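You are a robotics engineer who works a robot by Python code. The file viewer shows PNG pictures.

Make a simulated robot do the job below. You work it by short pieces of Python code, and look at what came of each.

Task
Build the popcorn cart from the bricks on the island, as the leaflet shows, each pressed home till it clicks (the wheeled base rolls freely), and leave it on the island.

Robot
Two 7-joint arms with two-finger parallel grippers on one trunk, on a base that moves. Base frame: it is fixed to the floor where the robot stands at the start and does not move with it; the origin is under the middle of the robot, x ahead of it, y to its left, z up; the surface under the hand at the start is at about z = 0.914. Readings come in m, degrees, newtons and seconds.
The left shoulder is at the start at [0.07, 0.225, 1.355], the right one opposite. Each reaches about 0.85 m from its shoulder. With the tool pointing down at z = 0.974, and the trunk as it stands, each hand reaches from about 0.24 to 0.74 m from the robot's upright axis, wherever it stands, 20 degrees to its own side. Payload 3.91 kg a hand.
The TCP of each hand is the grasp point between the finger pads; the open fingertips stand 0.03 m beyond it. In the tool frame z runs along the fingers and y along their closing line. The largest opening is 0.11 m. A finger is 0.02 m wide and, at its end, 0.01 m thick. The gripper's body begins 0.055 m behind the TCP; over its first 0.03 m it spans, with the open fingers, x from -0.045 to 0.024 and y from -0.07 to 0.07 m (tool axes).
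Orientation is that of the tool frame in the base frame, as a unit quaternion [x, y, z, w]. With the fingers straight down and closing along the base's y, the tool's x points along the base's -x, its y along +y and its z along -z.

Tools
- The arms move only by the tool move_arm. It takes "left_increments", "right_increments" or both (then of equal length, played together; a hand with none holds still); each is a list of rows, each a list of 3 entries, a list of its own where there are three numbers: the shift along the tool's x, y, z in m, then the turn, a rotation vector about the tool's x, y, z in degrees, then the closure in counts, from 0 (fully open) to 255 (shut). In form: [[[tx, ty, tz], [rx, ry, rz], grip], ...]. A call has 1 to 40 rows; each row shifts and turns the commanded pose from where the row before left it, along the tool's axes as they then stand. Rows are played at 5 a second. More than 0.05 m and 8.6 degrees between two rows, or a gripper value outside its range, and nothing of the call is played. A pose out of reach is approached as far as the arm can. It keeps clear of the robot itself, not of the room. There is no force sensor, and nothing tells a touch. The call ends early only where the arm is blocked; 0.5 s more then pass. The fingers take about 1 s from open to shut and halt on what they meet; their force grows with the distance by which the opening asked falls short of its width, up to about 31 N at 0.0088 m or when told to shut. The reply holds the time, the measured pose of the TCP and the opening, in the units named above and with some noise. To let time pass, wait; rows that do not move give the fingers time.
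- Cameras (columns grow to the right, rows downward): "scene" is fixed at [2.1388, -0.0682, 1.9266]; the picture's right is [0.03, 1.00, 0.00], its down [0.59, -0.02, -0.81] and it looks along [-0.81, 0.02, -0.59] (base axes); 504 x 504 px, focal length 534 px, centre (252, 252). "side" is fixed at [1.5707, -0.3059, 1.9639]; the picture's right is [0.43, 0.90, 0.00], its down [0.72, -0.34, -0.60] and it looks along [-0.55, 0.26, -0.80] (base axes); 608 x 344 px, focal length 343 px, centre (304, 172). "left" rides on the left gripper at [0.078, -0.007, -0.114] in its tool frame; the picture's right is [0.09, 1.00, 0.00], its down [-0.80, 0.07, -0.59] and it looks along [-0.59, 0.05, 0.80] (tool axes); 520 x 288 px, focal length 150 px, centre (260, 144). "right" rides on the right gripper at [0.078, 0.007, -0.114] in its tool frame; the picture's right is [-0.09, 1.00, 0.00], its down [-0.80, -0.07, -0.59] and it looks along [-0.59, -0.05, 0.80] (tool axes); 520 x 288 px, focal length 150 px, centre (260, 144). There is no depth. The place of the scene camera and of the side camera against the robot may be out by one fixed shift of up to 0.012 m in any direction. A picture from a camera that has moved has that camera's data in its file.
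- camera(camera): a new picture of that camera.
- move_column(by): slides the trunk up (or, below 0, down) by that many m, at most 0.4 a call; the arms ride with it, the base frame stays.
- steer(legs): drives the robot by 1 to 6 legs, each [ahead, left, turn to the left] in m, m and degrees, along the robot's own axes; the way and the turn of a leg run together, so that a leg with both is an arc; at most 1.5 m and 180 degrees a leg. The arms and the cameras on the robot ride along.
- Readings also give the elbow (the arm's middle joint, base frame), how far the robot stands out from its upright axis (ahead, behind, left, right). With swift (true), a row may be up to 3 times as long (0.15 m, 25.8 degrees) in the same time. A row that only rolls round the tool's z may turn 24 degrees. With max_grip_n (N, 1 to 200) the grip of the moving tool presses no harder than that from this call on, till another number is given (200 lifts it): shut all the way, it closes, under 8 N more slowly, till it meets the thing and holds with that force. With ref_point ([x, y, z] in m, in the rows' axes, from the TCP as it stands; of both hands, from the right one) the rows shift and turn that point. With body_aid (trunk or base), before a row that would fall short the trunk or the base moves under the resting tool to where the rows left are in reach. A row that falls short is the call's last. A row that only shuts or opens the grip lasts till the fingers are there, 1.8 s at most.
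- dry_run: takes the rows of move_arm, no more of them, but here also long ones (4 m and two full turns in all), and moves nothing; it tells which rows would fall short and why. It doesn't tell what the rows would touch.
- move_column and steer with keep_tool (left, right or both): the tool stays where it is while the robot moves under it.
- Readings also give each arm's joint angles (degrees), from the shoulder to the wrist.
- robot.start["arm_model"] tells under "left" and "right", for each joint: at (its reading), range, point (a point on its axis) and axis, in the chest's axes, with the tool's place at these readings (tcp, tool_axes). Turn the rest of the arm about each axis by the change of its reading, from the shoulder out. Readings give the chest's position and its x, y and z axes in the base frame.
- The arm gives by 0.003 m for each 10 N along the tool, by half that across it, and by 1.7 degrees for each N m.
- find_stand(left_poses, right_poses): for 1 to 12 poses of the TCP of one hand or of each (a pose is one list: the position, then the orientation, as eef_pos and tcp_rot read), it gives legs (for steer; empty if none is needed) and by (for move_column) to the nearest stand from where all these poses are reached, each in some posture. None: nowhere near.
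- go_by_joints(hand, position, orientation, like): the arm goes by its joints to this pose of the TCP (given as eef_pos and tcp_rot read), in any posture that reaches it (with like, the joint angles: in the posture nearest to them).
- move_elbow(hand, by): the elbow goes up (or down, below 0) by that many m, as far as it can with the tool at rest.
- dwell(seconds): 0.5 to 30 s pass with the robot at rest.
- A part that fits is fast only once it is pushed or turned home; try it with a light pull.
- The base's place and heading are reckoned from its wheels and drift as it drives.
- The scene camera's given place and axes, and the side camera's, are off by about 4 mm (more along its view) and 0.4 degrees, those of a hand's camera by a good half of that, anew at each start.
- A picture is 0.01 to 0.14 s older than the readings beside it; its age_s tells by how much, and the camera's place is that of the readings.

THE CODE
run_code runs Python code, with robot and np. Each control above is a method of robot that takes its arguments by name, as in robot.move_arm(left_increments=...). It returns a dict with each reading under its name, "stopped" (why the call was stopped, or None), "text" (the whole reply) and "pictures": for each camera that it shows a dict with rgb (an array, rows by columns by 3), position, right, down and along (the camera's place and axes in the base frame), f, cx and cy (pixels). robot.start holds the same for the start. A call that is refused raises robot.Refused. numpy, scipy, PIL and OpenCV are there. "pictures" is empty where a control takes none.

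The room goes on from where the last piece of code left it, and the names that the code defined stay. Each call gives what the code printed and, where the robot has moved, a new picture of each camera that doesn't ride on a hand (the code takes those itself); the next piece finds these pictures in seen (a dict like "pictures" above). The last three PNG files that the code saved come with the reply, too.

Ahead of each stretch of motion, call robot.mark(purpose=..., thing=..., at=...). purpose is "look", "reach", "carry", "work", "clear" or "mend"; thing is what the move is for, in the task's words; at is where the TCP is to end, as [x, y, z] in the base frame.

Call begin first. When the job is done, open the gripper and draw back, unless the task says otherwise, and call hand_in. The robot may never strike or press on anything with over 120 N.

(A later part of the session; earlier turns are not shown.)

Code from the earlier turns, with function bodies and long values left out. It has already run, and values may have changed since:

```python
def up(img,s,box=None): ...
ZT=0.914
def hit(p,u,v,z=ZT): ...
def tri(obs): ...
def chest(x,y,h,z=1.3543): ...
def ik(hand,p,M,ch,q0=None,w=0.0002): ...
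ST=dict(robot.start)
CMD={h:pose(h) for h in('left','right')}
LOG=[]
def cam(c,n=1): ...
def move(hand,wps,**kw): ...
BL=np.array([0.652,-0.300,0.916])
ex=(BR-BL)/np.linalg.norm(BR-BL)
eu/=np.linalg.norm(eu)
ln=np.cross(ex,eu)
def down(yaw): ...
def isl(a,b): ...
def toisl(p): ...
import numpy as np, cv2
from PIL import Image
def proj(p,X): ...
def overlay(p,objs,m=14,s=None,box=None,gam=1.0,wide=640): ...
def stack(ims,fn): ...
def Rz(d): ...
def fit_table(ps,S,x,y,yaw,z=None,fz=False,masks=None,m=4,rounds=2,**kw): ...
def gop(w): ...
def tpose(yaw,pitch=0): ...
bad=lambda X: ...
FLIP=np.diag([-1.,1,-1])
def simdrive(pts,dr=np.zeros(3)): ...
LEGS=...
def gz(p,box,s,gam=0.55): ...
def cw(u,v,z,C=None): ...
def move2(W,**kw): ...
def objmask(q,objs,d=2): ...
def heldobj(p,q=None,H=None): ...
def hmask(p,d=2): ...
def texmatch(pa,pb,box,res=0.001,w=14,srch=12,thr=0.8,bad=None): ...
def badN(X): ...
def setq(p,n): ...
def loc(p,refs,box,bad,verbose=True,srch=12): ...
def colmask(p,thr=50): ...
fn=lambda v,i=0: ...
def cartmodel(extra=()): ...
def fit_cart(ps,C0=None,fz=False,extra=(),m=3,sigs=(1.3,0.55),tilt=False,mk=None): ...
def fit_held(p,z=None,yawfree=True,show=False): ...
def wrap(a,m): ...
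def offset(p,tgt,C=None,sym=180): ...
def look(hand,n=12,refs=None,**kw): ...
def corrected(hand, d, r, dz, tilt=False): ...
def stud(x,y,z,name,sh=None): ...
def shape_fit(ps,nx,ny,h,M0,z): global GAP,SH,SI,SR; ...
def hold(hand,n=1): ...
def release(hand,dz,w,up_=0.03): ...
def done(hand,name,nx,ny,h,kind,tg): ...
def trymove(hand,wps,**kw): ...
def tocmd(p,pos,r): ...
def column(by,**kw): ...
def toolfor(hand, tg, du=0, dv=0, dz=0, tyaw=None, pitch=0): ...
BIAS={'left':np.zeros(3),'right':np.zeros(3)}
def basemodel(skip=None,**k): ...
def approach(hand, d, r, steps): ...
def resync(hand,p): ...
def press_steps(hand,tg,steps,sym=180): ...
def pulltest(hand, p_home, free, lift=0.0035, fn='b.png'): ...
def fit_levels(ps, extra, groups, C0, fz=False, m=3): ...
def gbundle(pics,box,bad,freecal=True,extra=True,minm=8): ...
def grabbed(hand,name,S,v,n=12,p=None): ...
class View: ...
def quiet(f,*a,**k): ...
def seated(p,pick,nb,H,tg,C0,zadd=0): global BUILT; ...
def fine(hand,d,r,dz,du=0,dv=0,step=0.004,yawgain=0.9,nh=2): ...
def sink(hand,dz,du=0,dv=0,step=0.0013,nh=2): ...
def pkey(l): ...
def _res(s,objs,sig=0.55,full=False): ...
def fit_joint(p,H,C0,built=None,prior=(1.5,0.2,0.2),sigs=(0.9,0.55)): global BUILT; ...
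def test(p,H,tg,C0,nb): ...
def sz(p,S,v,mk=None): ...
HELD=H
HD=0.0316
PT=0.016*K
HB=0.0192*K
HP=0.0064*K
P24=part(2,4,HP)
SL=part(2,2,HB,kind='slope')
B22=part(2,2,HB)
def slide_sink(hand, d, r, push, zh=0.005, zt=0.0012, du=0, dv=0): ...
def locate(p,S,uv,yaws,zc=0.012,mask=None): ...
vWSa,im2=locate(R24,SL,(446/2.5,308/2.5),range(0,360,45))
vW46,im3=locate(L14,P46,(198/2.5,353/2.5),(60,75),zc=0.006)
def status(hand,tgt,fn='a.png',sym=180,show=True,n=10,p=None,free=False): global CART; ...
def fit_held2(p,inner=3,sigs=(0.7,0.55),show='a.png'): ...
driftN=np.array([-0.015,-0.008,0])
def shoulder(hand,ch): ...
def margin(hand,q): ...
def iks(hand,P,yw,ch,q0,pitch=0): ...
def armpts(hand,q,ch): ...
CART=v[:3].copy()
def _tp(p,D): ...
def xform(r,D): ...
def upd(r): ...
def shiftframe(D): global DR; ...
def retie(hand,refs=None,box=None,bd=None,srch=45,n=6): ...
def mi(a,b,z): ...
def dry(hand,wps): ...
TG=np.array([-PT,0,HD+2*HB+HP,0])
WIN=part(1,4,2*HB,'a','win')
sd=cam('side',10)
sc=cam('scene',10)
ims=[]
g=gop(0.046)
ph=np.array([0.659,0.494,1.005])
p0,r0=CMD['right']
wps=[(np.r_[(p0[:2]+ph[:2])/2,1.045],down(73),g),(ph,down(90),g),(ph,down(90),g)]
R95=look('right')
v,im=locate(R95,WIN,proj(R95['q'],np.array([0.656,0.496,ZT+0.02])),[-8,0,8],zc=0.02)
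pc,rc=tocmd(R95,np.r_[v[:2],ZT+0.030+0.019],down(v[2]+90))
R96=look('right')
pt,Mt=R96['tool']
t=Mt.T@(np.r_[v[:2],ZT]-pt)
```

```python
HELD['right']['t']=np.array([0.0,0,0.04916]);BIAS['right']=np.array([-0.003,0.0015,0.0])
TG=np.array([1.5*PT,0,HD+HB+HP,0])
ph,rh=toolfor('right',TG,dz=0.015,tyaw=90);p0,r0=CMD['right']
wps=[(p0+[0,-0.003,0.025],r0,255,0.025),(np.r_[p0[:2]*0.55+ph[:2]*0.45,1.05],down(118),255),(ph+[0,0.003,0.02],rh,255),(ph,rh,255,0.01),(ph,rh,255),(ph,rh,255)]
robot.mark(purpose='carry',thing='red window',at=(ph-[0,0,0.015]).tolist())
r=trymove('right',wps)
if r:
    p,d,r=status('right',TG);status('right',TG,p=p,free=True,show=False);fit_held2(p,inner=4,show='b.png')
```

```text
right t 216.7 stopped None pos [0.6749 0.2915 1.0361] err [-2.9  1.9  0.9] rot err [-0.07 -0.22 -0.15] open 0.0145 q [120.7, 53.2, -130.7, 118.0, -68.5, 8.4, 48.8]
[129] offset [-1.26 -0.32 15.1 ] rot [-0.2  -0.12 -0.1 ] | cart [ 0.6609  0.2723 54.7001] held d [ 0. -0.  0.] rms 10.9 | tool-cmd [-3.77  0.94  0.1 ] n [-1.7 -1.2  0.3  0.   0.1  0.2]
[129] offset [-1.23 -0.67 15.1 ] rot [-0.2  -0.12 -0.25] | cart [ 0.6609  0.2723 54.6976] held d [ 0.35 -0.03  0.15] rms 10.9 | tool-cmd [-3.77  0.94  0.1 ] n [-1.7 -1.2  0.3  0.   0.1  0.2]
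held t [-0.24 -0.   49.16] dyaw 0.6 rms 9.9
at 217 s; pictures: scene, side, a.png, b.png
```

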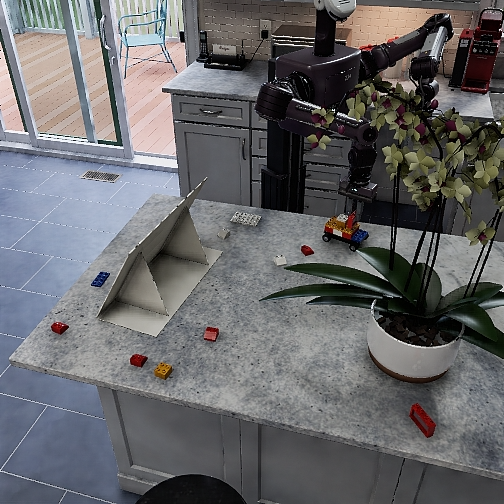

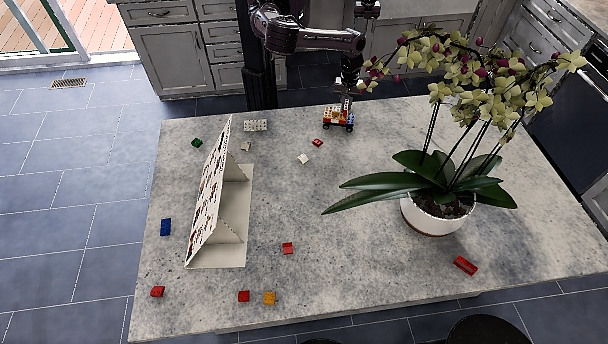

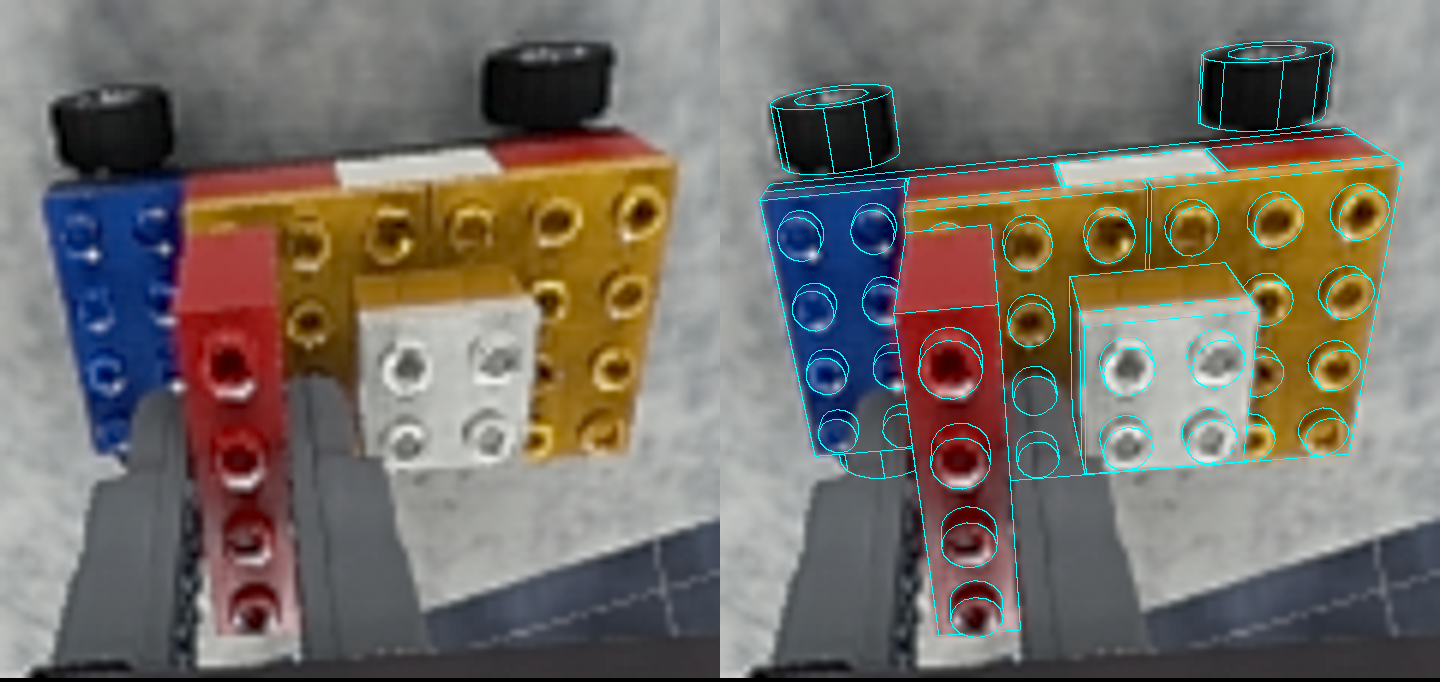

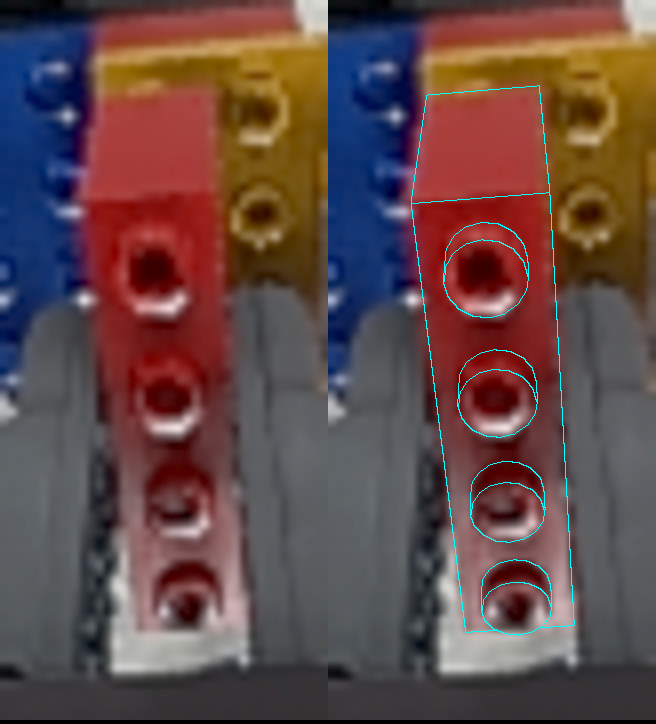

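```python
HELD['right']['M']=Rz(0.3)@FLIP@Rz(-90)
p,d,r=status('right',TG,p=p,show=False)
fine('right',d,r,0.0062)
p,d,r=status('right',TG,show=False)
```

```text
[129] offset [-1.25 -0.3  15.1 ] rot [-0.2  -0.12 -0.37] | cart [ 0.6609  0.2723 54.6673] held d [ 0. -0. -0.] rms 10.9 | tool-cmd [-3.77  0.94  0.1 ] n [-1.7 -1.2  0.3  0.   0.1  0.2]
right t 217.8 stopped None pos [0.6754 0.2937 1.0249] err [-2.9  2.9 -1.4] rot err [-0.29 -0.15 -0.12] open 0.0145 q [117.9, 53.3, -129.3, 117.1, -68.3, 6.9, 47.8]
[130] offset [0.19 0.65 5.55] rot [-0.16 -0.03  0.09] | cart [ 0.6609  0.2723 54.7404] held d [ 0. -0. -0.] rms 10.3 | tool-cmd [-4.16  1.56 -0.56] n [-0.9 -1.7  0.1  0.1  0.   0.1]
at 218 s; pictures: scene, side
```

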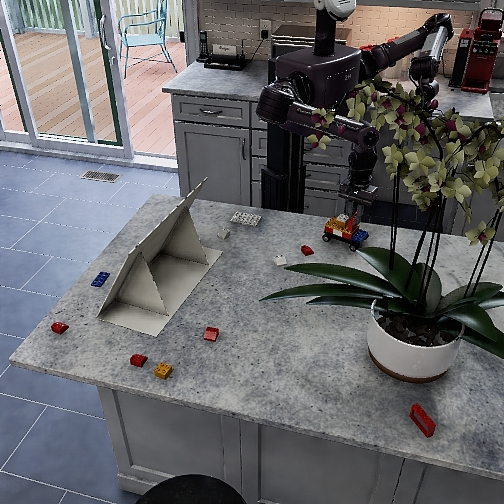

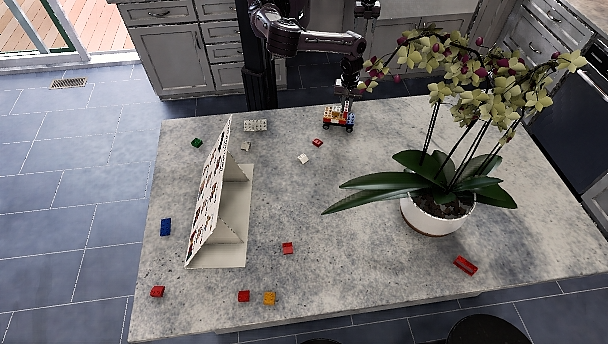

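```python
robot.mark(purpose='work',thing='red window',at=(CMD['right'][0]-[0,0,0.0055]).tolist())
sink('right',0.0,du=-0.00025,dv=-0.00065,nh=2)
p,d,r=status('right',TG,show=False);free=p['free'].copy()
if np.abs(d[:2]).max()<0.0003:
    sink('right',d[2]-0.0018);p,d,r=status('right',TG,show=False)
```

```text
right t 218.5 stopped None pos [0.6756 0.2934 1.0269] err [-3.1  3.2  0.6] rot err [-0.29 -0.15 -0.12] open 0.0145 q [117.9, 53.4, -129.4, 117.0, -68.3, 7.0, 47.7]
[131] offset [0.31 0.15 6.  ] rot [-0.14 -0.03  0.19] | cart [ 0.6609  0.2723 54.6362] held d [ 0. -0. -0.] rms 10.0 | tool-cmd [-4.04  1.92 -0.11] n [ 0.1 -1.2 -1.   0.1  0.1  0.2]
at 219 s; pictures: scene, side
```

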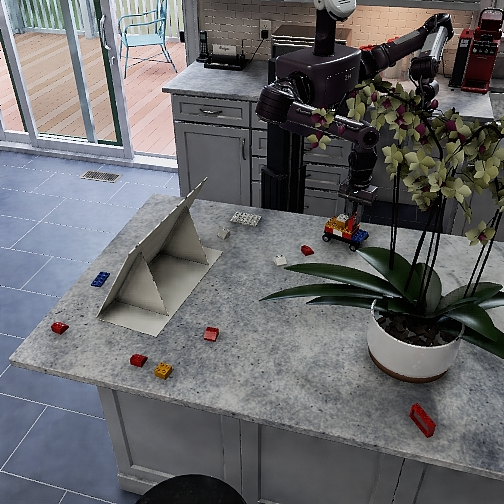

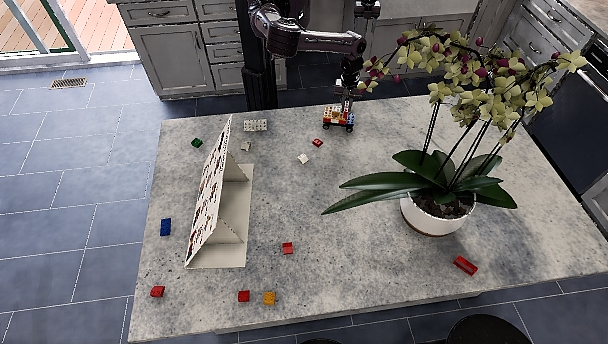

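```python
slide_sink('right',d*[1.4,1,1],r*0,(0,0),zh=0.0055,zt=0.0018)
p,d,r=status('right',TG,show=False)
```

```text
right t 220.1 stopped None pos [0.6758 0.2941 1.0237] err [-2.7  4.3  1.6] rot err [-0.18 -0.18 -0.15] open 0.0145 q [117.5, 53.2, -129.5, 116.9, -68.1, 6.7, 47.7]
[132] offset [ 0.29 -0.14  3.32] rot [-0.2  -0.04 -0.02] | cart [ 0.6607  0.272  54.7611] held d [ 0. -0. -0.] rms 11.1 | tool-cmd [-3.94  1.96  1.41] n [-1.7 -1.6 -0.   0.1  0.1  0.2]
at 220 s; pictures: scene, side
```

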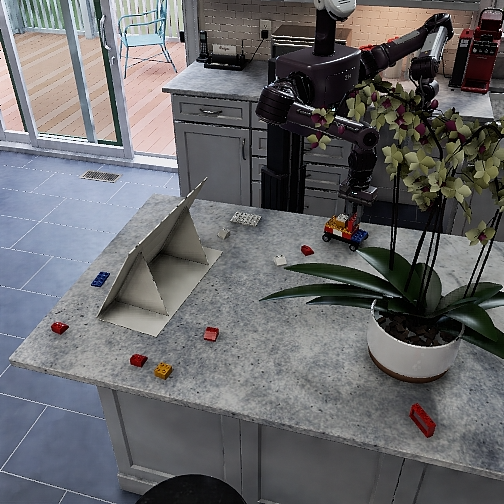

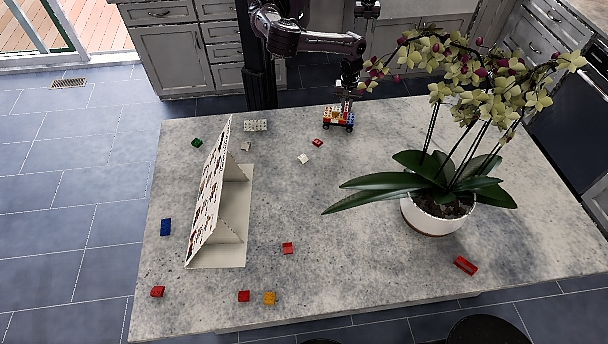

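```python
sink('right',0.009,step=0.0018)
p,d,r=status('right',TG)
```

```text
right t 221.6 stopped None pos [0.676  0.2931 1.0206] err [-2.5  3.3  7.5] rot err [ 0.08 -0.51 -0.01] open 0.0145 q [116.8, 53.2, -129.5, 116.6, -67.5, 5.8, 47.6]
[133] offset [ 0.34 -0.1  -0.27] rot [-0.29 -0.48 -0.03] | cart [ 0.661   0.2726 54.7419] held d [-0. -0. -0.] rms 10.9 | tool-cmd [-3.9   2.29  6.83] n [-1.2 -0.2 -0.1  0.1  0.1  0.1]
at 222 s; pictures: scene, side, a.png
```

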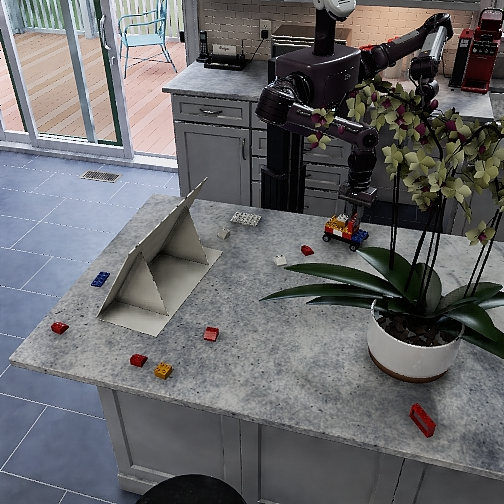

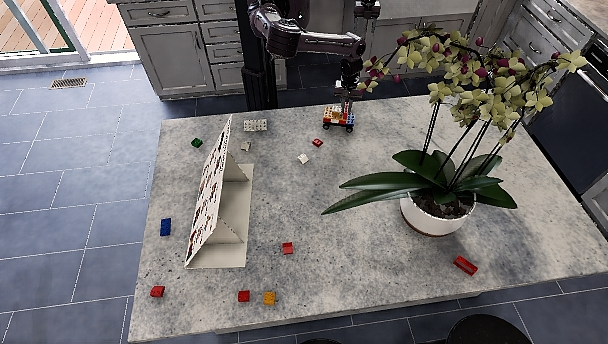

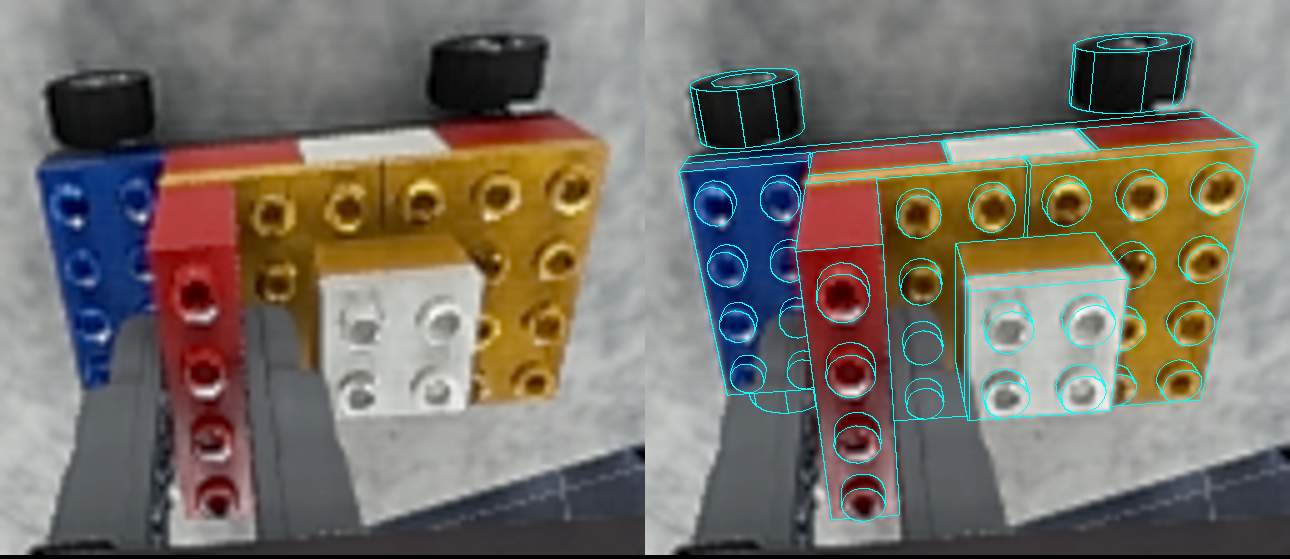

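```python
q,a,b=pulltest('right',p,free)
print(LEGS);print([(n,toisl(s).round(3)) for n,s in dict(st1=(1.50,-0.21),st2=(1.67,0.38),WINb=(1.35,0.37),pot=(1.2,0.37),RSb=(1.08,-0.563),RSc=(1.2,-0.33),RSd=(1.12,-0.15),Y=(1.24,-0.26),B=(0.87,-0.49)).items()])
```

```text
right t 222.8 stopped None pos [0.6753 0.2929 1.0241] err [-3.4  2.7  0.5] rot err [-0.18 -0.18 -0.01] open 0.0145 q [117.3, 53.6, -129.1, 117.0, -68.3, 6.5, 47.5]
loc 134 513 n [-1.63 -2.13 -0.01  0.07  0.08  0.15] res 0.07 tool [0.6746 0.2917 1.0231] -cmd [-4.04  1.57 -0.48] [-0.01 -0.14  0.13]
hand rose 3.13 cart rose 2.96 [ 0.6605  0.272  54.8591  0.0026]
[array([ 1.623 , -0.4265]), array([ 1.723, -0.078]), array([1.378, 0.022]), array([ 1.278, -0.328]), array([1.7875, 0.151 ]), array([1.453, 0.25 ]), array([1.888, 0.481]), array([1.553, 0.592])]
[('st1', array([1.054, 0.531])), ('st2', array([1.04 , 1.145])), ('WINb', array([0.737, 1.039])), ('pot', array([0.594, 0.994])), ('RSb', array([0.76 , 0.068])), ('RSc', array([0.804, 0.326])), ('RSd', array([0.674, 0.474])), ('Y', array([0.821, 0.405])), ('B', array([0.537, 0.075]))]
at 223 s; pictures: scene, side, b.png
```

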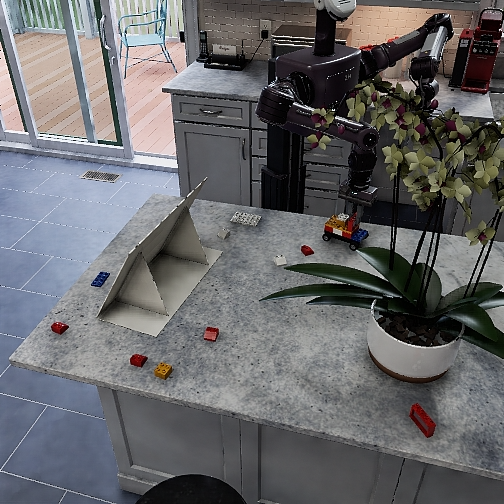

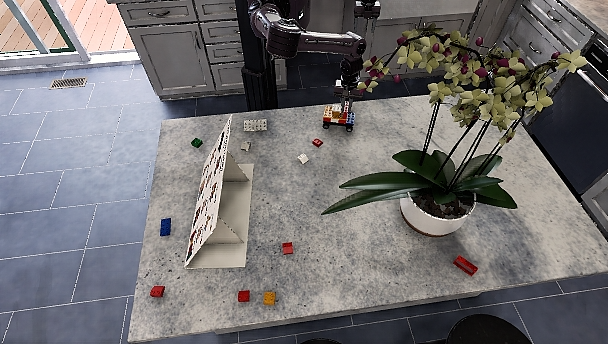

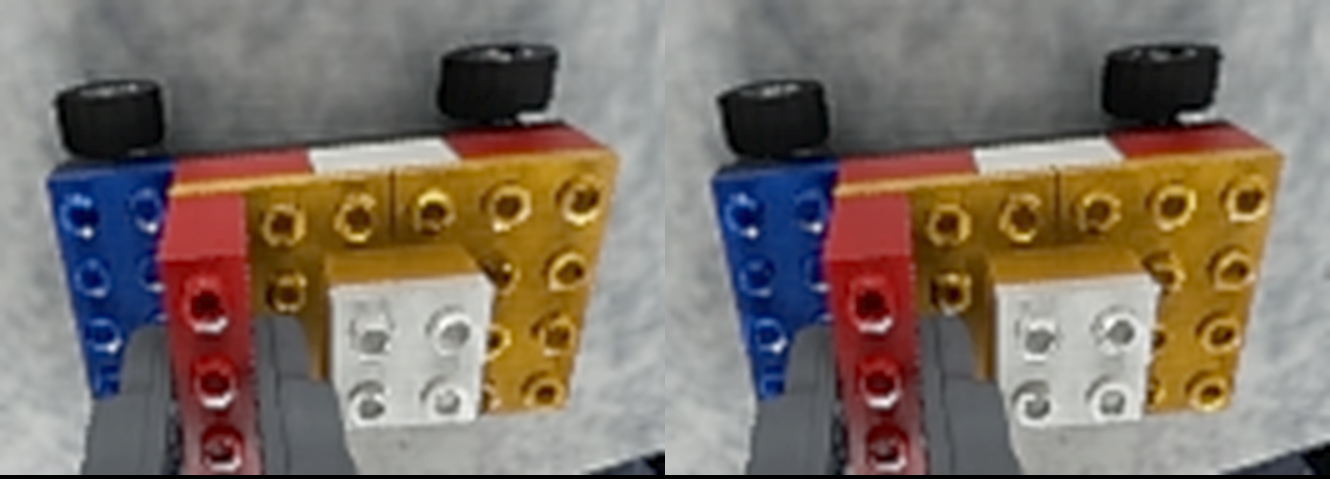

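```python
sd=cam('side',10);sc=cam('scene',10);ims=[]
for x,uv in((sd,(465,265)),(sc,(422,420))):
    c=hit(x,*uv,ZT+0.02);best=None
    for yw in range(0,180,30):
        v,e,o=fit_table([x],WIN,c[0],c[1],yw)
        if best is None or e<best[1]: best=(v,e,o)
    print(best[0],best[1]);ims.append(overlay(x,best[2],wide=300))
stack(ims,'a.png')
def grid(p,box,s,st=20):
    im=gz(p,box,s,0.75).copy()
    for x in range((box[0]//st+1)*st,box[2],st): cv2.line(im,(int((x-box[0])*s),0),(int((x-box[0])*s),8),(255,0,255),1);cv2.putText(im,str(x),(int((x-box[0])*s)-12,20),0,0.4,(255,0,255),1)
    for y in range((box[1]//st+1)*st,box[3],st): cv2.line(im,(0,int((y-box[1])*s)),(8,int((y-box[1])*s)),(255,0,255),1);cv2.putText(im,str(y),(10,int((y-box[1])*s)+4),0,0.4,(255,0,255),1)
    return im
Image.fromarray(grid(sd,(340,0,608,344),3.5)).save('b.png');Image.fromarray(grid(sc,(300,60,504,460),3.2)).save('c.png')
```

```text
[  1.4102   0.327  111.2742] 6.3186971652452355
[  1.4211   0.3285 112.8127] 4.605743119192201
at 223 s; pictures: a.png, b.png, c.png
```

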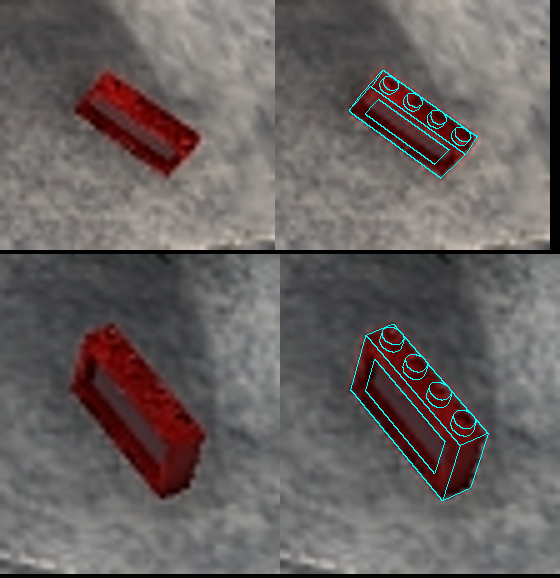

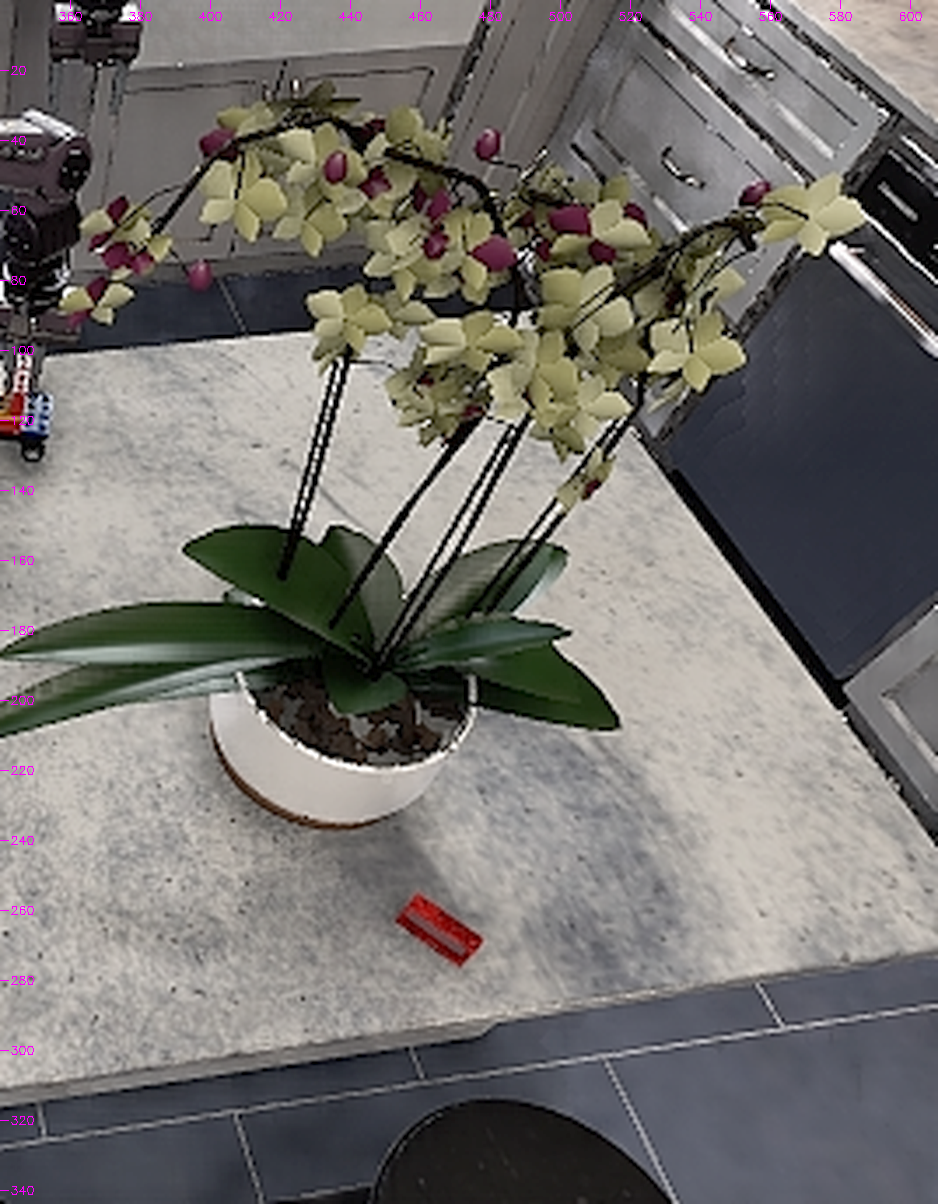

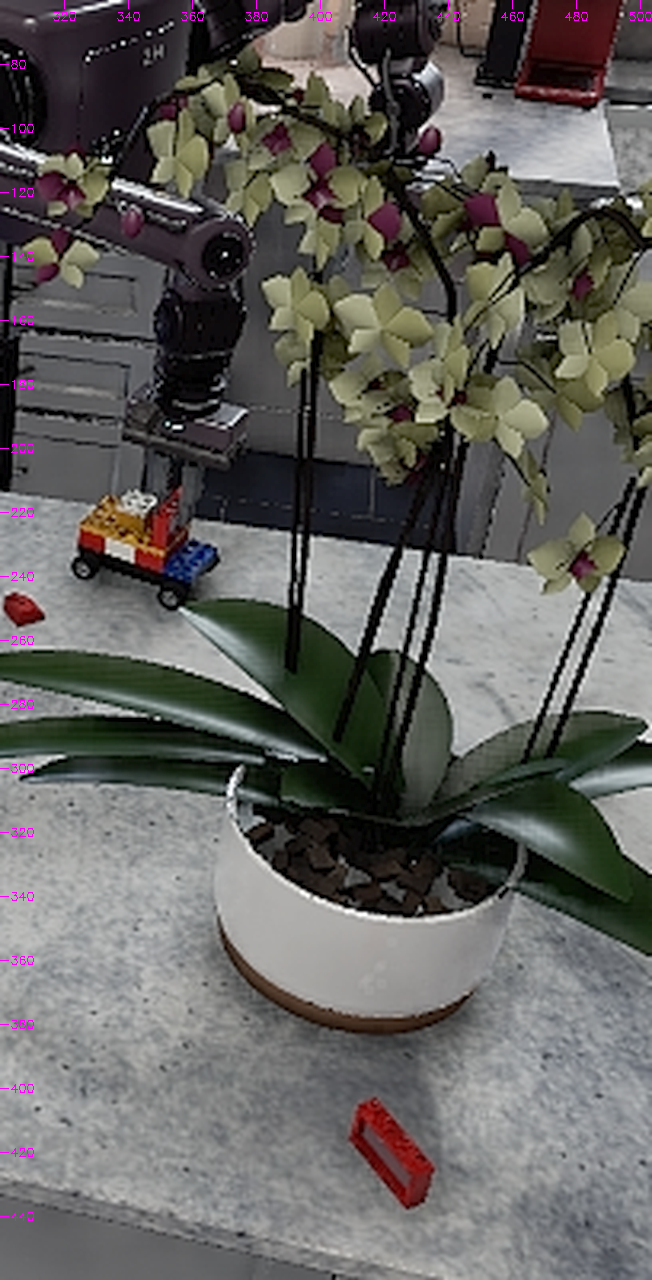

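```python
ORC=[]
for nm,a,b in [('leaf',(496,341),(505,200)),('leaf2',(470,299),(470,177)),('fl',(480,235),(508,138)),('fl',(460,193),(503,120)),('fl',(418,162),(472,97)),('fl',(485,170),(540,100)),('fl',(424,190),(464,115)),('fl',(392,157),(439,92)),('bud',(420,129),(481,72)),('bud',(451,126),(502,63)),('fl',(440,180),(494,107)),('bud',(341,129),(397,79)),('fl',(319,140),(368,86))]:
    X,e=tri([(sc,*a),(sd,*b)]);ORC.append(X);print(nm,X.round(3),toisl(X).round(3),np.abs(e).max())
print('pot front',hit(sd,437,236),hit(sc,417,383),'rim',hit(sd,445,219,1.01),hit(sc,425,346,1.01))
ORC=np.array(ORC)
Pb=np.array([1.41,0.327,0.963])
for (a,b) in((1.36,0.84),(1.42,0.84)):
  xy=isl(a,b);print('legs',[round(np.linalg.norm(xy-l)-0.265,3) for l in LEGS])
  for h in(170,190,210,230):
    ch=chest(xy[0],xy[1],h,1.315)
    q,s=iks('right',Pb,202,ch,[100,30,-120,70,-65,15,100]);X,P_=armpts('right',q,ch)
    print(a,b,h,s,'arm-orchid',round(np.linalg.norm(X[:,None]-ORC[None],axis=2).min(),3))
  for h in(100,120,140):
    ch=chest(xy[0],xy[1],h,1.315)
    q,s=iks('left',Pb,202,ch,[100,30,-120,70,-65,15,-100]);X,P_=armpts('left',q,ch)
    print('L',a,b,h,s,'arm-orchid',round(np.linalg.norm(X[:,None]-ORC[None],axis=2).min(),3))
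```

```text
leaf [1.319 0.496 1.071] [0.671 1.15 ] 0.2
leaf2 [1.203 0.467 1.082] [0.568 1.088] 4.1
fl [1.248 0.427 1.31 ] [0.623 1.063] 0.9
fl [1.244 0.363 1.402] [0.638 1.   ] 1.0
fl [1.189 0.291 1.448] [0.607 0.915] 1.5
fl [1.277 0.384 1.475] [0.664 1.031] 1.5
fl [1.173 0.32  1.372] [0.584 0.938] 0.1
fl [1.126 0.257 1.428] [0.557 0.864] 1.1
bud [1.187 0.282 1.517] [0.608 0.907] 1.6
bud [1.184 0.342 1.52 ] [0.588 0.962] 1.2
fl [1.225 0.329 1.43 ] [0.63  0.963] 2.7
bud [1.089 0.151 1.476] [0.555 0.752] 1.0
fl [1.035 0.116 1.428] [0.513 0.702] 1.3
pot front [1.2851 0.3239 0.914 ] [1.3013 0.3534 0.914 ] rim [1.2745 0.3269 1.01  ] [1.2722 0.3628 1.01  ]
legs [np.float64(0.23), np.float64(-0.088), np.float64(0.242), np.float64(0.421), np.float64(-0.08), np.float64(0.237), np.float64(0.223), np.float64(0.419)]
1.36 0.84 170 [  98.   39. -120.   87.  -66.    8.  105.] e=0.0 0.0 m=18 arm-orchid 0.191
1.36 0.84 190 [ 104.   76. -124.  103.  -70.   -1.  104.] e=0.0 0.0 m=14 arm-orchid 0.191
1.36 0.84 210 [ 101.  115. -114.  111.  -78.   -9.   94.] e=0.0 0.0 m=6 arm-orchid 0.191
1.36 0.84 230 [  46.  136. -106.  115.  -35.   11.   97.] e=0.0 0.0 m=11 arm-orchid 0.191
L 1.36 0.84 100 [ 107.   75. -128.  103.  -69.   -0. -142.] e=0.0 0.0 m=15 arm-orchid 0.191
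L 1.36 0.84 120 [ 101.   38. -125.   87.  -62.   10. -139.] e=0.0 0.0 m=22 arm-orchid 0.191
L 1.36 0.84 140 [  97.    3. -125.   61.  -62.   22. -146.] e=0.0 0.0 m=22 arm-orchid 0.191
legs [np.float64(0.248), np.float64(-0.04), np.float64(0.301), np.float64(0.465), np.float64(-0.031), np.float64(0.296), np.float64(0.243), np.float64(0.464)]
1.42 0.84 170 [  96.   30. -122.   68.  -65.   16.   98.] e=0.0 0.0 m=19 arm-orchid 0.191
1.42 0.84 190 [ 103.   67. -125.   89.  -68.    6.   99.] e=0.0 0.0 m=16 arm-orchid 0.191
1.42 0.84 210 [ 101.  106. -114.   97.  -76.   -5.   89.] e=0.0 0.0 m=8 arm-orchid 0.191
1.42 0.84 230 [  66.  132. -105.  100.  -55.   10.   88.] e=0.0 0.0 m=15 arm-orchid 0.191
L 1.42 0.84 100 [ 106.   73. -128.   90.  -68.    5. -151.] e=0.0 0.0 m=16 arm-orchid 0.191
L 1.42 0.84 120 [ 101.   35. -129.   73.  -60.   18. -148.] e=0.0 0.0 m=18 arm-orchid 0.191
L 1.42 0.84 140 [  91.   -5. -128.   36.  -66.   31. -161.] e=0.0 0.0 m=11 arm-orchid 0.191
at 223 s; pictures: none, as the robot has not moved
```

```python
Cn=BL+0.211*ex+0.149*eu;c=[]
for p_ in LOG:
    if p_['cam'] in('left','right'):
        dd=(Cn-p_['position']);
        if dd@p_['along']>0.03 and (p_['position']-BL)@ln>0.02:
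            uv=proj(p_,Cn);c.append((p_['id'],p_['cam'],round(np.linalg.norm(dd),3),uv.round(0).tolist()))
print(c)
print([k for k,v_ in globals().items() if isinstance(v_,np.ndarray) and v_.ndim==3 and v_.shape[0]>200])
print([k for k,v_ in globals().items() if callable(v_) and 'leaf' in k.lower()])
```

```text
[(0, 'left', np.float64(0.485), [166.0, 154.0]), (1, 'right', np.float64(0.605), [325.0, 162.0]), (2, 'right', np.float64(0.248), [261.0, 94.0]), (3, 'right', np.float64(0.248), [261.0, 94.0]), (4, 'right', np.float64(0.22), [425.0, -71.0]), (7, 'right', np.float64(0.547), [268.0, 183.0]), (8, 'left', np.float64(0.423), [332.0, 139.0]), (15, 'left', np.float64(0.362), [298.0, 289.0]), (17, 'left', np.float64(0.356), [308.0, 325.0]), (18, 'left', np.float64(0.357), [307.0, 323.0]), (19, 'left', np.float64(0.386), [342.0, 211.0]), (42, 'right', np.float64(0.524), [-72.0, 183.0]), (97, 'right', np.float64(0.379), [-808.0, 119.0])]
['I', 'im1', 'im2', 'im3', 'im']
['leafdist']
at 223 s; pictures: none, as the robot has not moved
```

```python
def leafimg(p,a0,a1,b0,b1,res):
    A,B=np.meshgrid(np.arange(a0,a1,res),np.arange(b1,b0,-res));X=BL+A[...,None]*ex+B[...,None]*eu
    uv=proj(p,X).astype(np.float32);return cv2.remap(p['rgb'],uv[...,0]-0.5,uv[...,1]-0.5,cv2.INTER_LANCZOS4)
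Image.fromarray(leafimg(LOG[3],-0.01,0.43,-0.01,0.31,0.0003)).save('a.png')
Image.fromarray(leafimg(LOG[4],-0.01,0.43,-0.01,0.31,0.0003)).save('b.png')
```

```text
at 223 s; pictures: a.png, b.png
```

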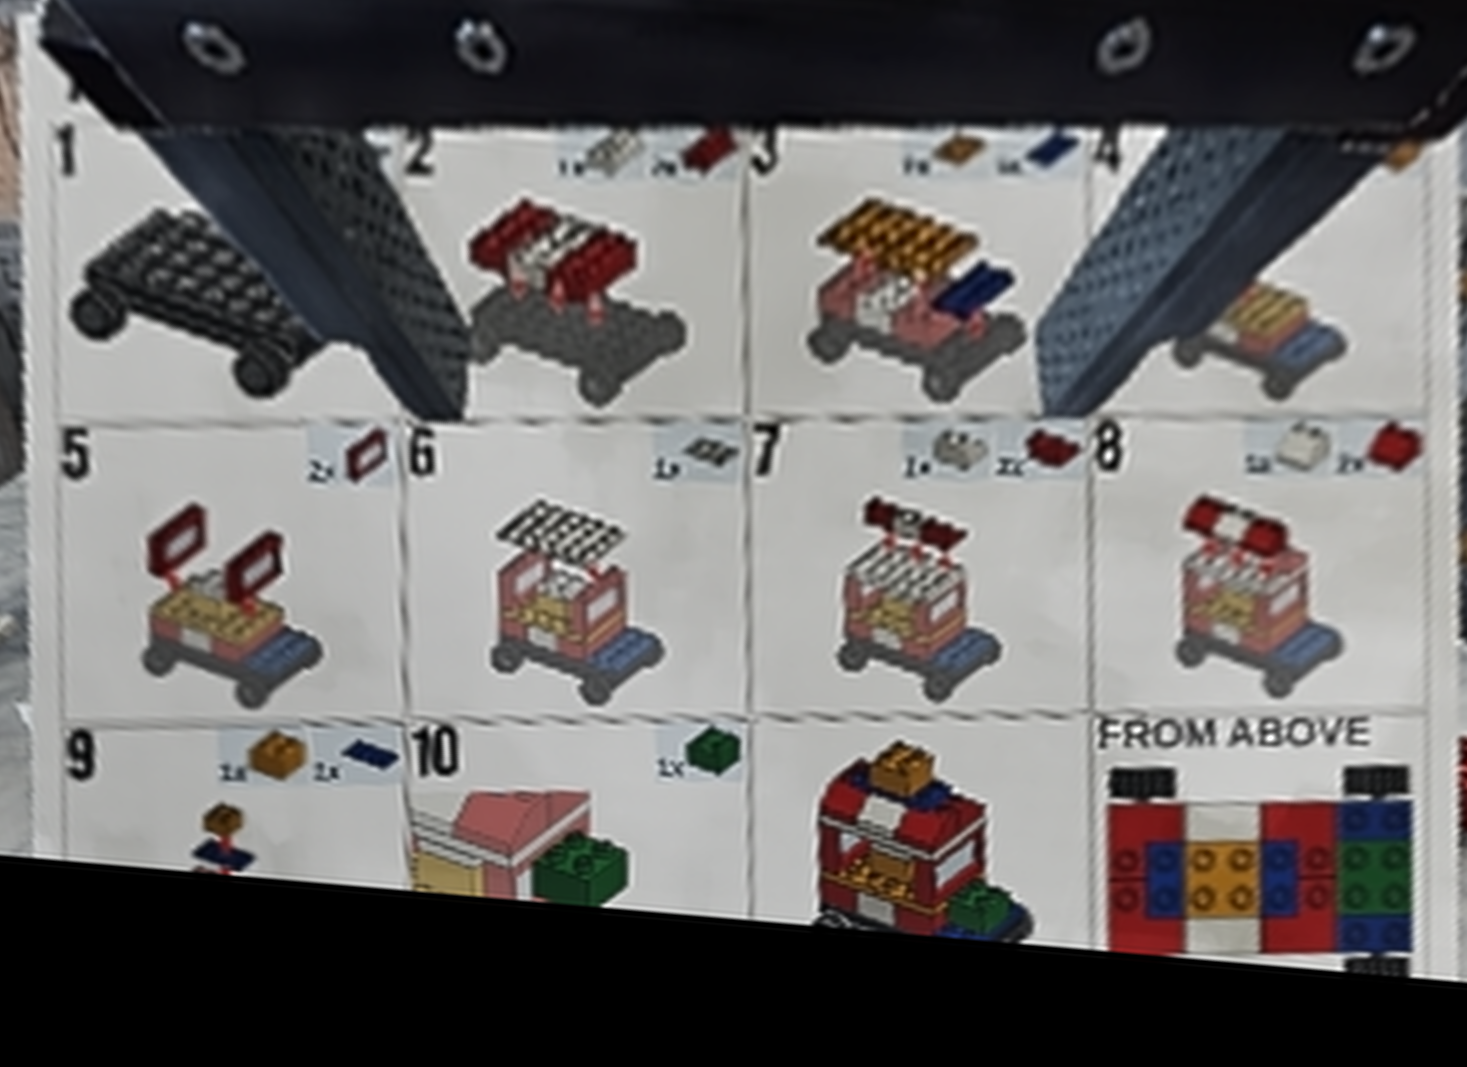

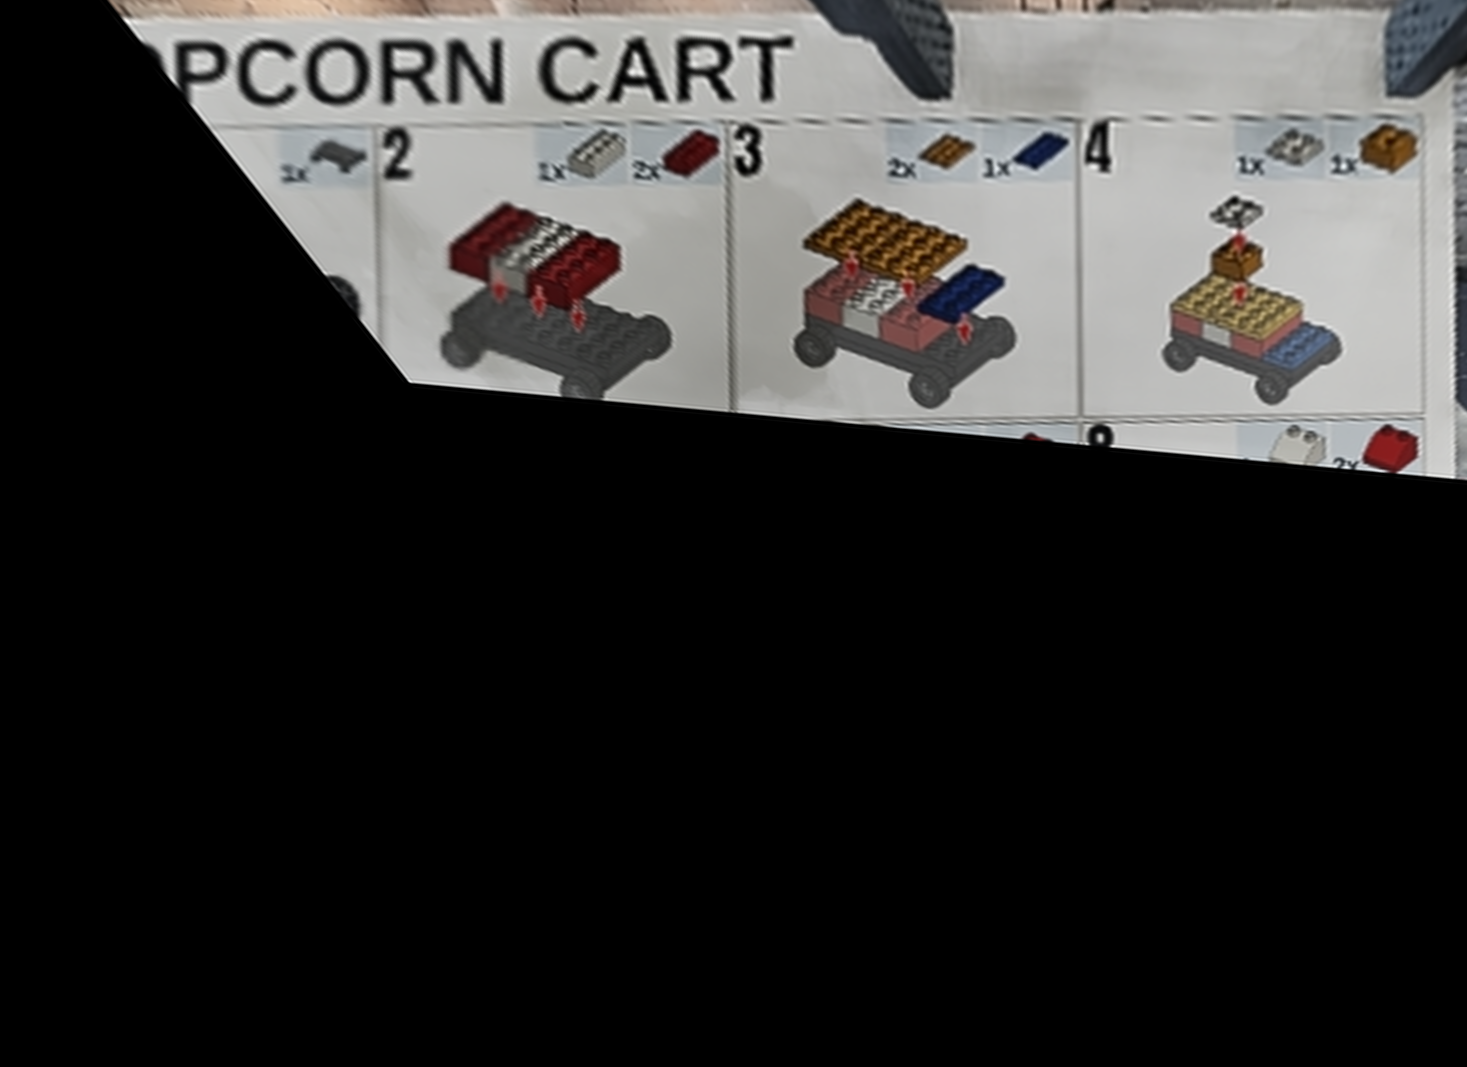

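```python
FAR={};ims=[]
for nm,S,uv,uv2,yws in [('RSb',SL,(157,291),(59,328),range(0,360,45)),('RSc',SL,(244,296),(138,360),range(0,360,45)),('RSd',SL,(287,248),(211,333),range(0,360,45)),('Y22b',B22,(270,298),(163,370),range(0,90,30)),('B24b',P24,(165,227),(100,279),range(0,180,30)),('RSa',SL,(317,143),(306,250),range(0,360,45)),('WSb',SL,(303,158),(280,260),range(0,360,45))]:
    row=[]
    for x,u in((sd,uv),(sc,uv2)):
        c=hit(x,*u,ZT+0.01);R_=[];vw=None
        for yw in yws:
            v,e,o=fit_table([x],S,c[0],c[1],yw)
            vw=vw or View(x,o,m=5)
            R_.append((np.sqrt(np.mean(vw.res(o)**2)),v,o))
        R_.sort(key=lambda a:a[0]);print(nm,x['cam'],[(round(a[0],1),a[1].round(3).tolist()) for a in R_[:2]])
        row.append(cv2.resize(overlay(x,R_[0][2],m=6,wide=200),(300,150)))
        if x is sd: FAR[nm]=R_[0][1]
    ims.append(np.hstack(row))
stack(ims,'a.png')
```

```text
RSb side [(np.float64(11.0), [1.074, -0.559, 154.429]), (np.float64(11.0), [1.074, -0.56, 154.794])]
RSb scene [(np.float64(13.2), [1.092, -0.55, 153.481]), (np.float64(13.2), [1.092, -0.55, 153.256])]
RSc side [(np.float64(9.3), [1.199, -0.329, 158.421]), (np.float64(9.4), [1.198, -0.329, 158.44])]
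RSc scene [(np.float64(10.0), [1.213, -0.323, 159.271]), (np.float64(10.1), [1.213, -0.324, 159.717])]
RSd side [(np.float64(10.4), [1.116, -0.15, 342.781]), (np.float64(10.4), [1.116, -0.15, -16.564])]
RSd scene [(np.float64(11.1), [1.131, -0.146, -18.269]), (np.float64(11.1), [1.131, -0.146, 342.688])]
Y22b side [(np.float64(8.8), [1.24, -0.263, -28.56]), (np.float64(8.8), [1.24, -0.263, 61.265])]
Y22b scene [(np.float64(11.0), [1.255, -0.259, 62.02]), (np.float64(11.0), [1.255, -0.259, -28.19])]
B24b side [(np.float64(9.7), [0.864, -0.494, 75.599]), (np.float64(9.7), [0.864, -0.494, 75.526])]
B24b scene [(np.float64(10.5), [0.886, -0.484, 75.144]), (np.float64(10.6), [0.886, -0.485, 75.089])]
RSa side [(np.float64(11.3), [0.741, 0.148, 112.969]), (np.float64(11.4), [0.741, 0.148, 113.085])]
RSa scene [(np.float64(9.4), [0.764, 0.151, 115.342]), (np.float64(9.4), [0.764, 0.151, 113.677])]
WSb side [(np.float64(12.3), [0.797, 0.055, 16.607]), (np.float64(12.3), [0.797, 0.055, 16.635])]
WSb scene [(np.float64(11.3), [0.81, 0.058, 18.761]), (np.float64(11.3), [0.809, 0.058, 19.283])]
at 223 s; pictures: a.png
```

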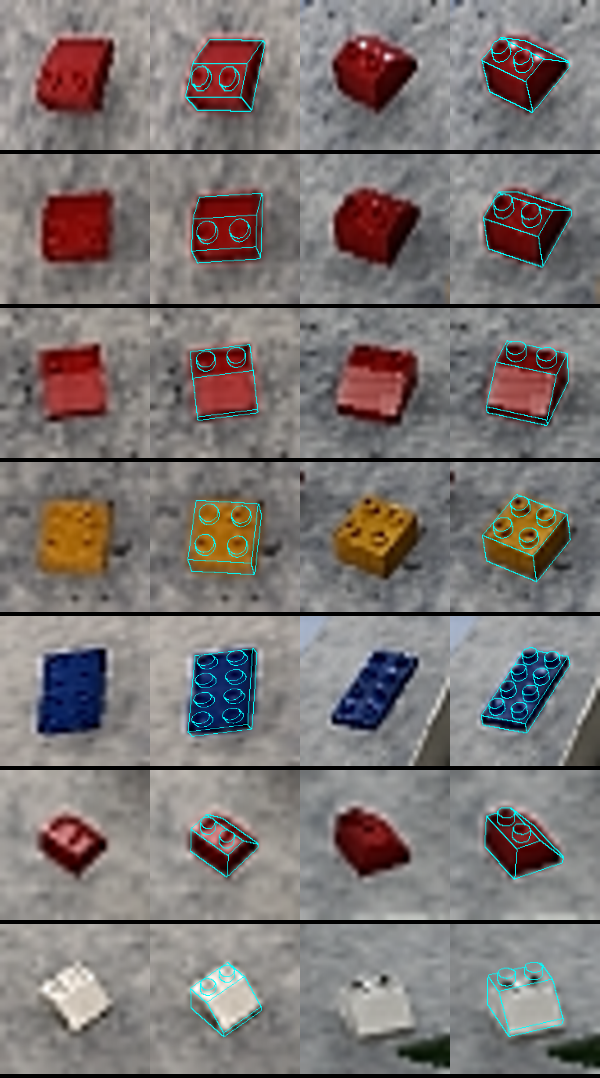

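```python
for k in ST:
    if 'allow' in k: print(k,ST[k])
def qguess(hand,yw,h):
    rel=(yw-h)%360
    return [105,30,-120,95,-67,12,np.clip(168-rel if hand=='right' else (27+(360-rel)*-1+0 if False else 168-(360-rel)) ,-170,170)]
def test(hand,P,yw,st,cz=1.315,pitch=0):
    ch=chest(*st,cz);best=None
    for q7 in(120,0,-120):
        q,e,er=ik(hand,P,tpose(yw,pitch).as_matrix(),ch,[105,30,-120,95,-67,12,q7])
        if best is None or e+er/500<best[1]+best[2]/500-1e-4: best=(q,e,er)
    q=best[0];return f"{q.round(0)} e={best[1]*1000:.0f} {best[2]:.0f} m={margin(hand,q).min():.0f}"
for (a,b,h) in((-0.34,0.60,-22),(-0.34,0.56,-17.5)):
    st=np.r_[isl(a,b)+driftN[:2],h];print(a,b,h,st)
    for yw in(-35.3,-215.3): print(' L win',yw,test('left',cw(-3.5*PT,0,0.106),yw,st))
    print(' L W46 pick',test('left',np.r_[vW46[:2],0.945],vW46[2]-180,st))
    print(' L W46 put',test('left',cw(-PT,0,0.127),-125.3,st))
    print(' L slope put',test('left',cw(-PT,0,0.14),-35.3,st))
    print(' R slope put',test('right',cw(PT,PT,0.14),144.7,st))
    print(' R stud put',test('right',cw(-PT,PT,0.155),54.7,st))
    print(' R RSa',test('right',np.r_[FAR['RSa'][:2]+driftN[:2],0.95],113,st))
    print(' L RSa',test('left',np.r_[FAR['RSa'][:2]+driftN[:2],0.95],-67,st))
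    print(' R WSa',test('right',np.r_[vWSa[:2],0.965],52,st))
    print(' R WSb',test('right',np.r_[FAR['WSb'][:2]+driftN[:2],0.965],107,st))
    print(' R green',test('right',np.r_[0.515,-0.31,0.95],60,st))
print('F');
for st in((1.36,-0.81,109),(1.37,-0.78,115),(1.37,-0.78,125)):
    print(st,toisl(st),test('right',np.r_[FAR['RSc'][:2],0.95],158.4,st))
for (a,b,h) in((1.55,0.84,105),(1.55,0.84,115),(1.53,0.86,110)):
    st=np.r_[isl(a,b),h];print(st,test('left',Pb,202,st),'| 22:',test('left',Pb,22,st),[round(np.linalg.norm(st[:2]-l)-0.265,3) for l in LEGS])
```

```text
right joints allow a turn about the tool's z of [120.0, -220.0]
left joints allow a turn about the tool's z of [270.0, -70.0]
-0.34 0.6 -22 [  0.1756   0.2664 -22.    ]
 L win -35.3 [ 104.   35. -114.  110.  -72.    6.  150.] e=0 0 m=12
 L win -215.3 [ 119.   28. -132.  113.  -55.   14.  -24.] e=0 0 m=15
 L W46 pick [ 76. -21. -93.  47. -82. -10.  69.] e=0 0 m=2
 L W46 put [ 117.   38. -127.  112.  -65.   13.   57.] e=0 0 m=19
 L slope put [ 113.   41. -119.  112.  -72.   12.  145.] e=0 0 m=12
 R slope put [ 92. -21. -93.  58. -81.   4.   2.] e=4 7 m=2
 R stud put [ 100.  -21. -100.   61.  -82.   15.   96.] e=0 1 m=2
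 R RSa [  88.  -21. -124.   36.  -67.   25.   18.] e=1 1 m=2
 L RSa [  93.   14. -117.   70.  -66.   11.  102.] e=0 0 m=18
 R WSa [  99.   27. -124.   76.  -63.   15.   66.] e=0 0 m=21
 R WSb [  88.  -21. -145.   22.  -54.   46.   23.] e=3 4 m=2
 R green [  96.   52. -122.   74.  -65.   11.   31.] e=0 0 m=19
-0.34 0.56 -17.5 [  0.1636   0.2282 -17.5   ]
 L win -35.3 [ 105.   35. -115.  109.  -71.    7.  144.] e=0 0 m=13
 L win -215.3 [ 123.   24. -139.  112.  -49.   17.  -27.] e=0 0 m=8
 L W46 pick [  85.  -20. -108.   58.  -74.    5.   76.] e=0 0 m=3
 L W46 put [ 118.   37. -128.  110.  -64.   14.   51.] e=0 0 m=19
 L slope put [ 114.   40. -120.  109.  -71.   13.  139.] e=0 0 m=13
 R slope put [ 92. -21. -94.  55. -79.   4.   5.] e=6 8 m=2
 R stud put [ 99. -21. -99.  58. -82.  13.  98.] e=1 2 m=2
 R RSa [  89.  -21. -127.   36.  -65.   28.   24.] e=1 1 m=2
 L RSa [  91.   13. -115.   67.  -68.   11.   96.] e=0 0 m=16
 R WSa [  99.   30. -123.   81.  -64.   12.   72.] e=0 0 m=20
 R WSb [  87.  -21. -145.   20.  -56.   46.   25.] e=2 3 m=2
 R green [  99.   58. -124.   83.  -65.    8.   37.] e=0 0 m=19
F
(1.36, -0.81, 109) [ 1.1009 -0.0836] [  91.    5. -112.   74.  -69.    7.  110.] e=0 0 m=15
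(1.37, -0.78, 115) [ 1.1014 -0.052 ] [  94.   12. -115.   86.  -66.    6.  120.] e=0 0 m=18
(1.37, -0.78, 125) [ 1.1014 -0.052 ] [  98.   26. -121.   97.  -62.    4.  127.] e=0 0 m=22
[  2.0657  -0.0636 105.    ] [ 77.  48. -83.  32. -81.  -2. 170.] e=0 0 m=2 | 22: [  91.   49. -122.   43.  -69.   23.    5.] e=0 0 m=15 [np.float64(0.307), np.float64(0.078), np.float64(0.428), np.float64(0.566), np.float64(0.086), np.float64(0.423), np.float64(0.308), np.float64(0.567)]
[  2.0657  -0.0636 115.    ] [  91.   25. -142.   30.  -58.   43. -166.] e=0 0 m=5 | 22: [  86.   23. -135.   20.  -66.   41.    5.] e=0 0 m=12 [np.float64(0.307), np.float64(0.078), np.float64(0.428), np.float64(0.566), np.float64(0.086), np.float64(0.423), np.float64(0.308), np.float64(0.567)]
[  2.0526  -0.0386 110.    ] [ 102.   44. -142.   56.  -56.   31. -160.] e=0 0 m=5 | 22: [  94.   47. -123.   51.  -67.   21.    9.] e=0 0 m=17 [np.float64(0.314), np.float64(0.067), np.float64(0.412), np.float64(0.562), np.float64(0.061), np.float64(0.4), np.float64(0.28), np.float64(0.54)]
at 223 s; pictures: none, as the robot has not moved
```

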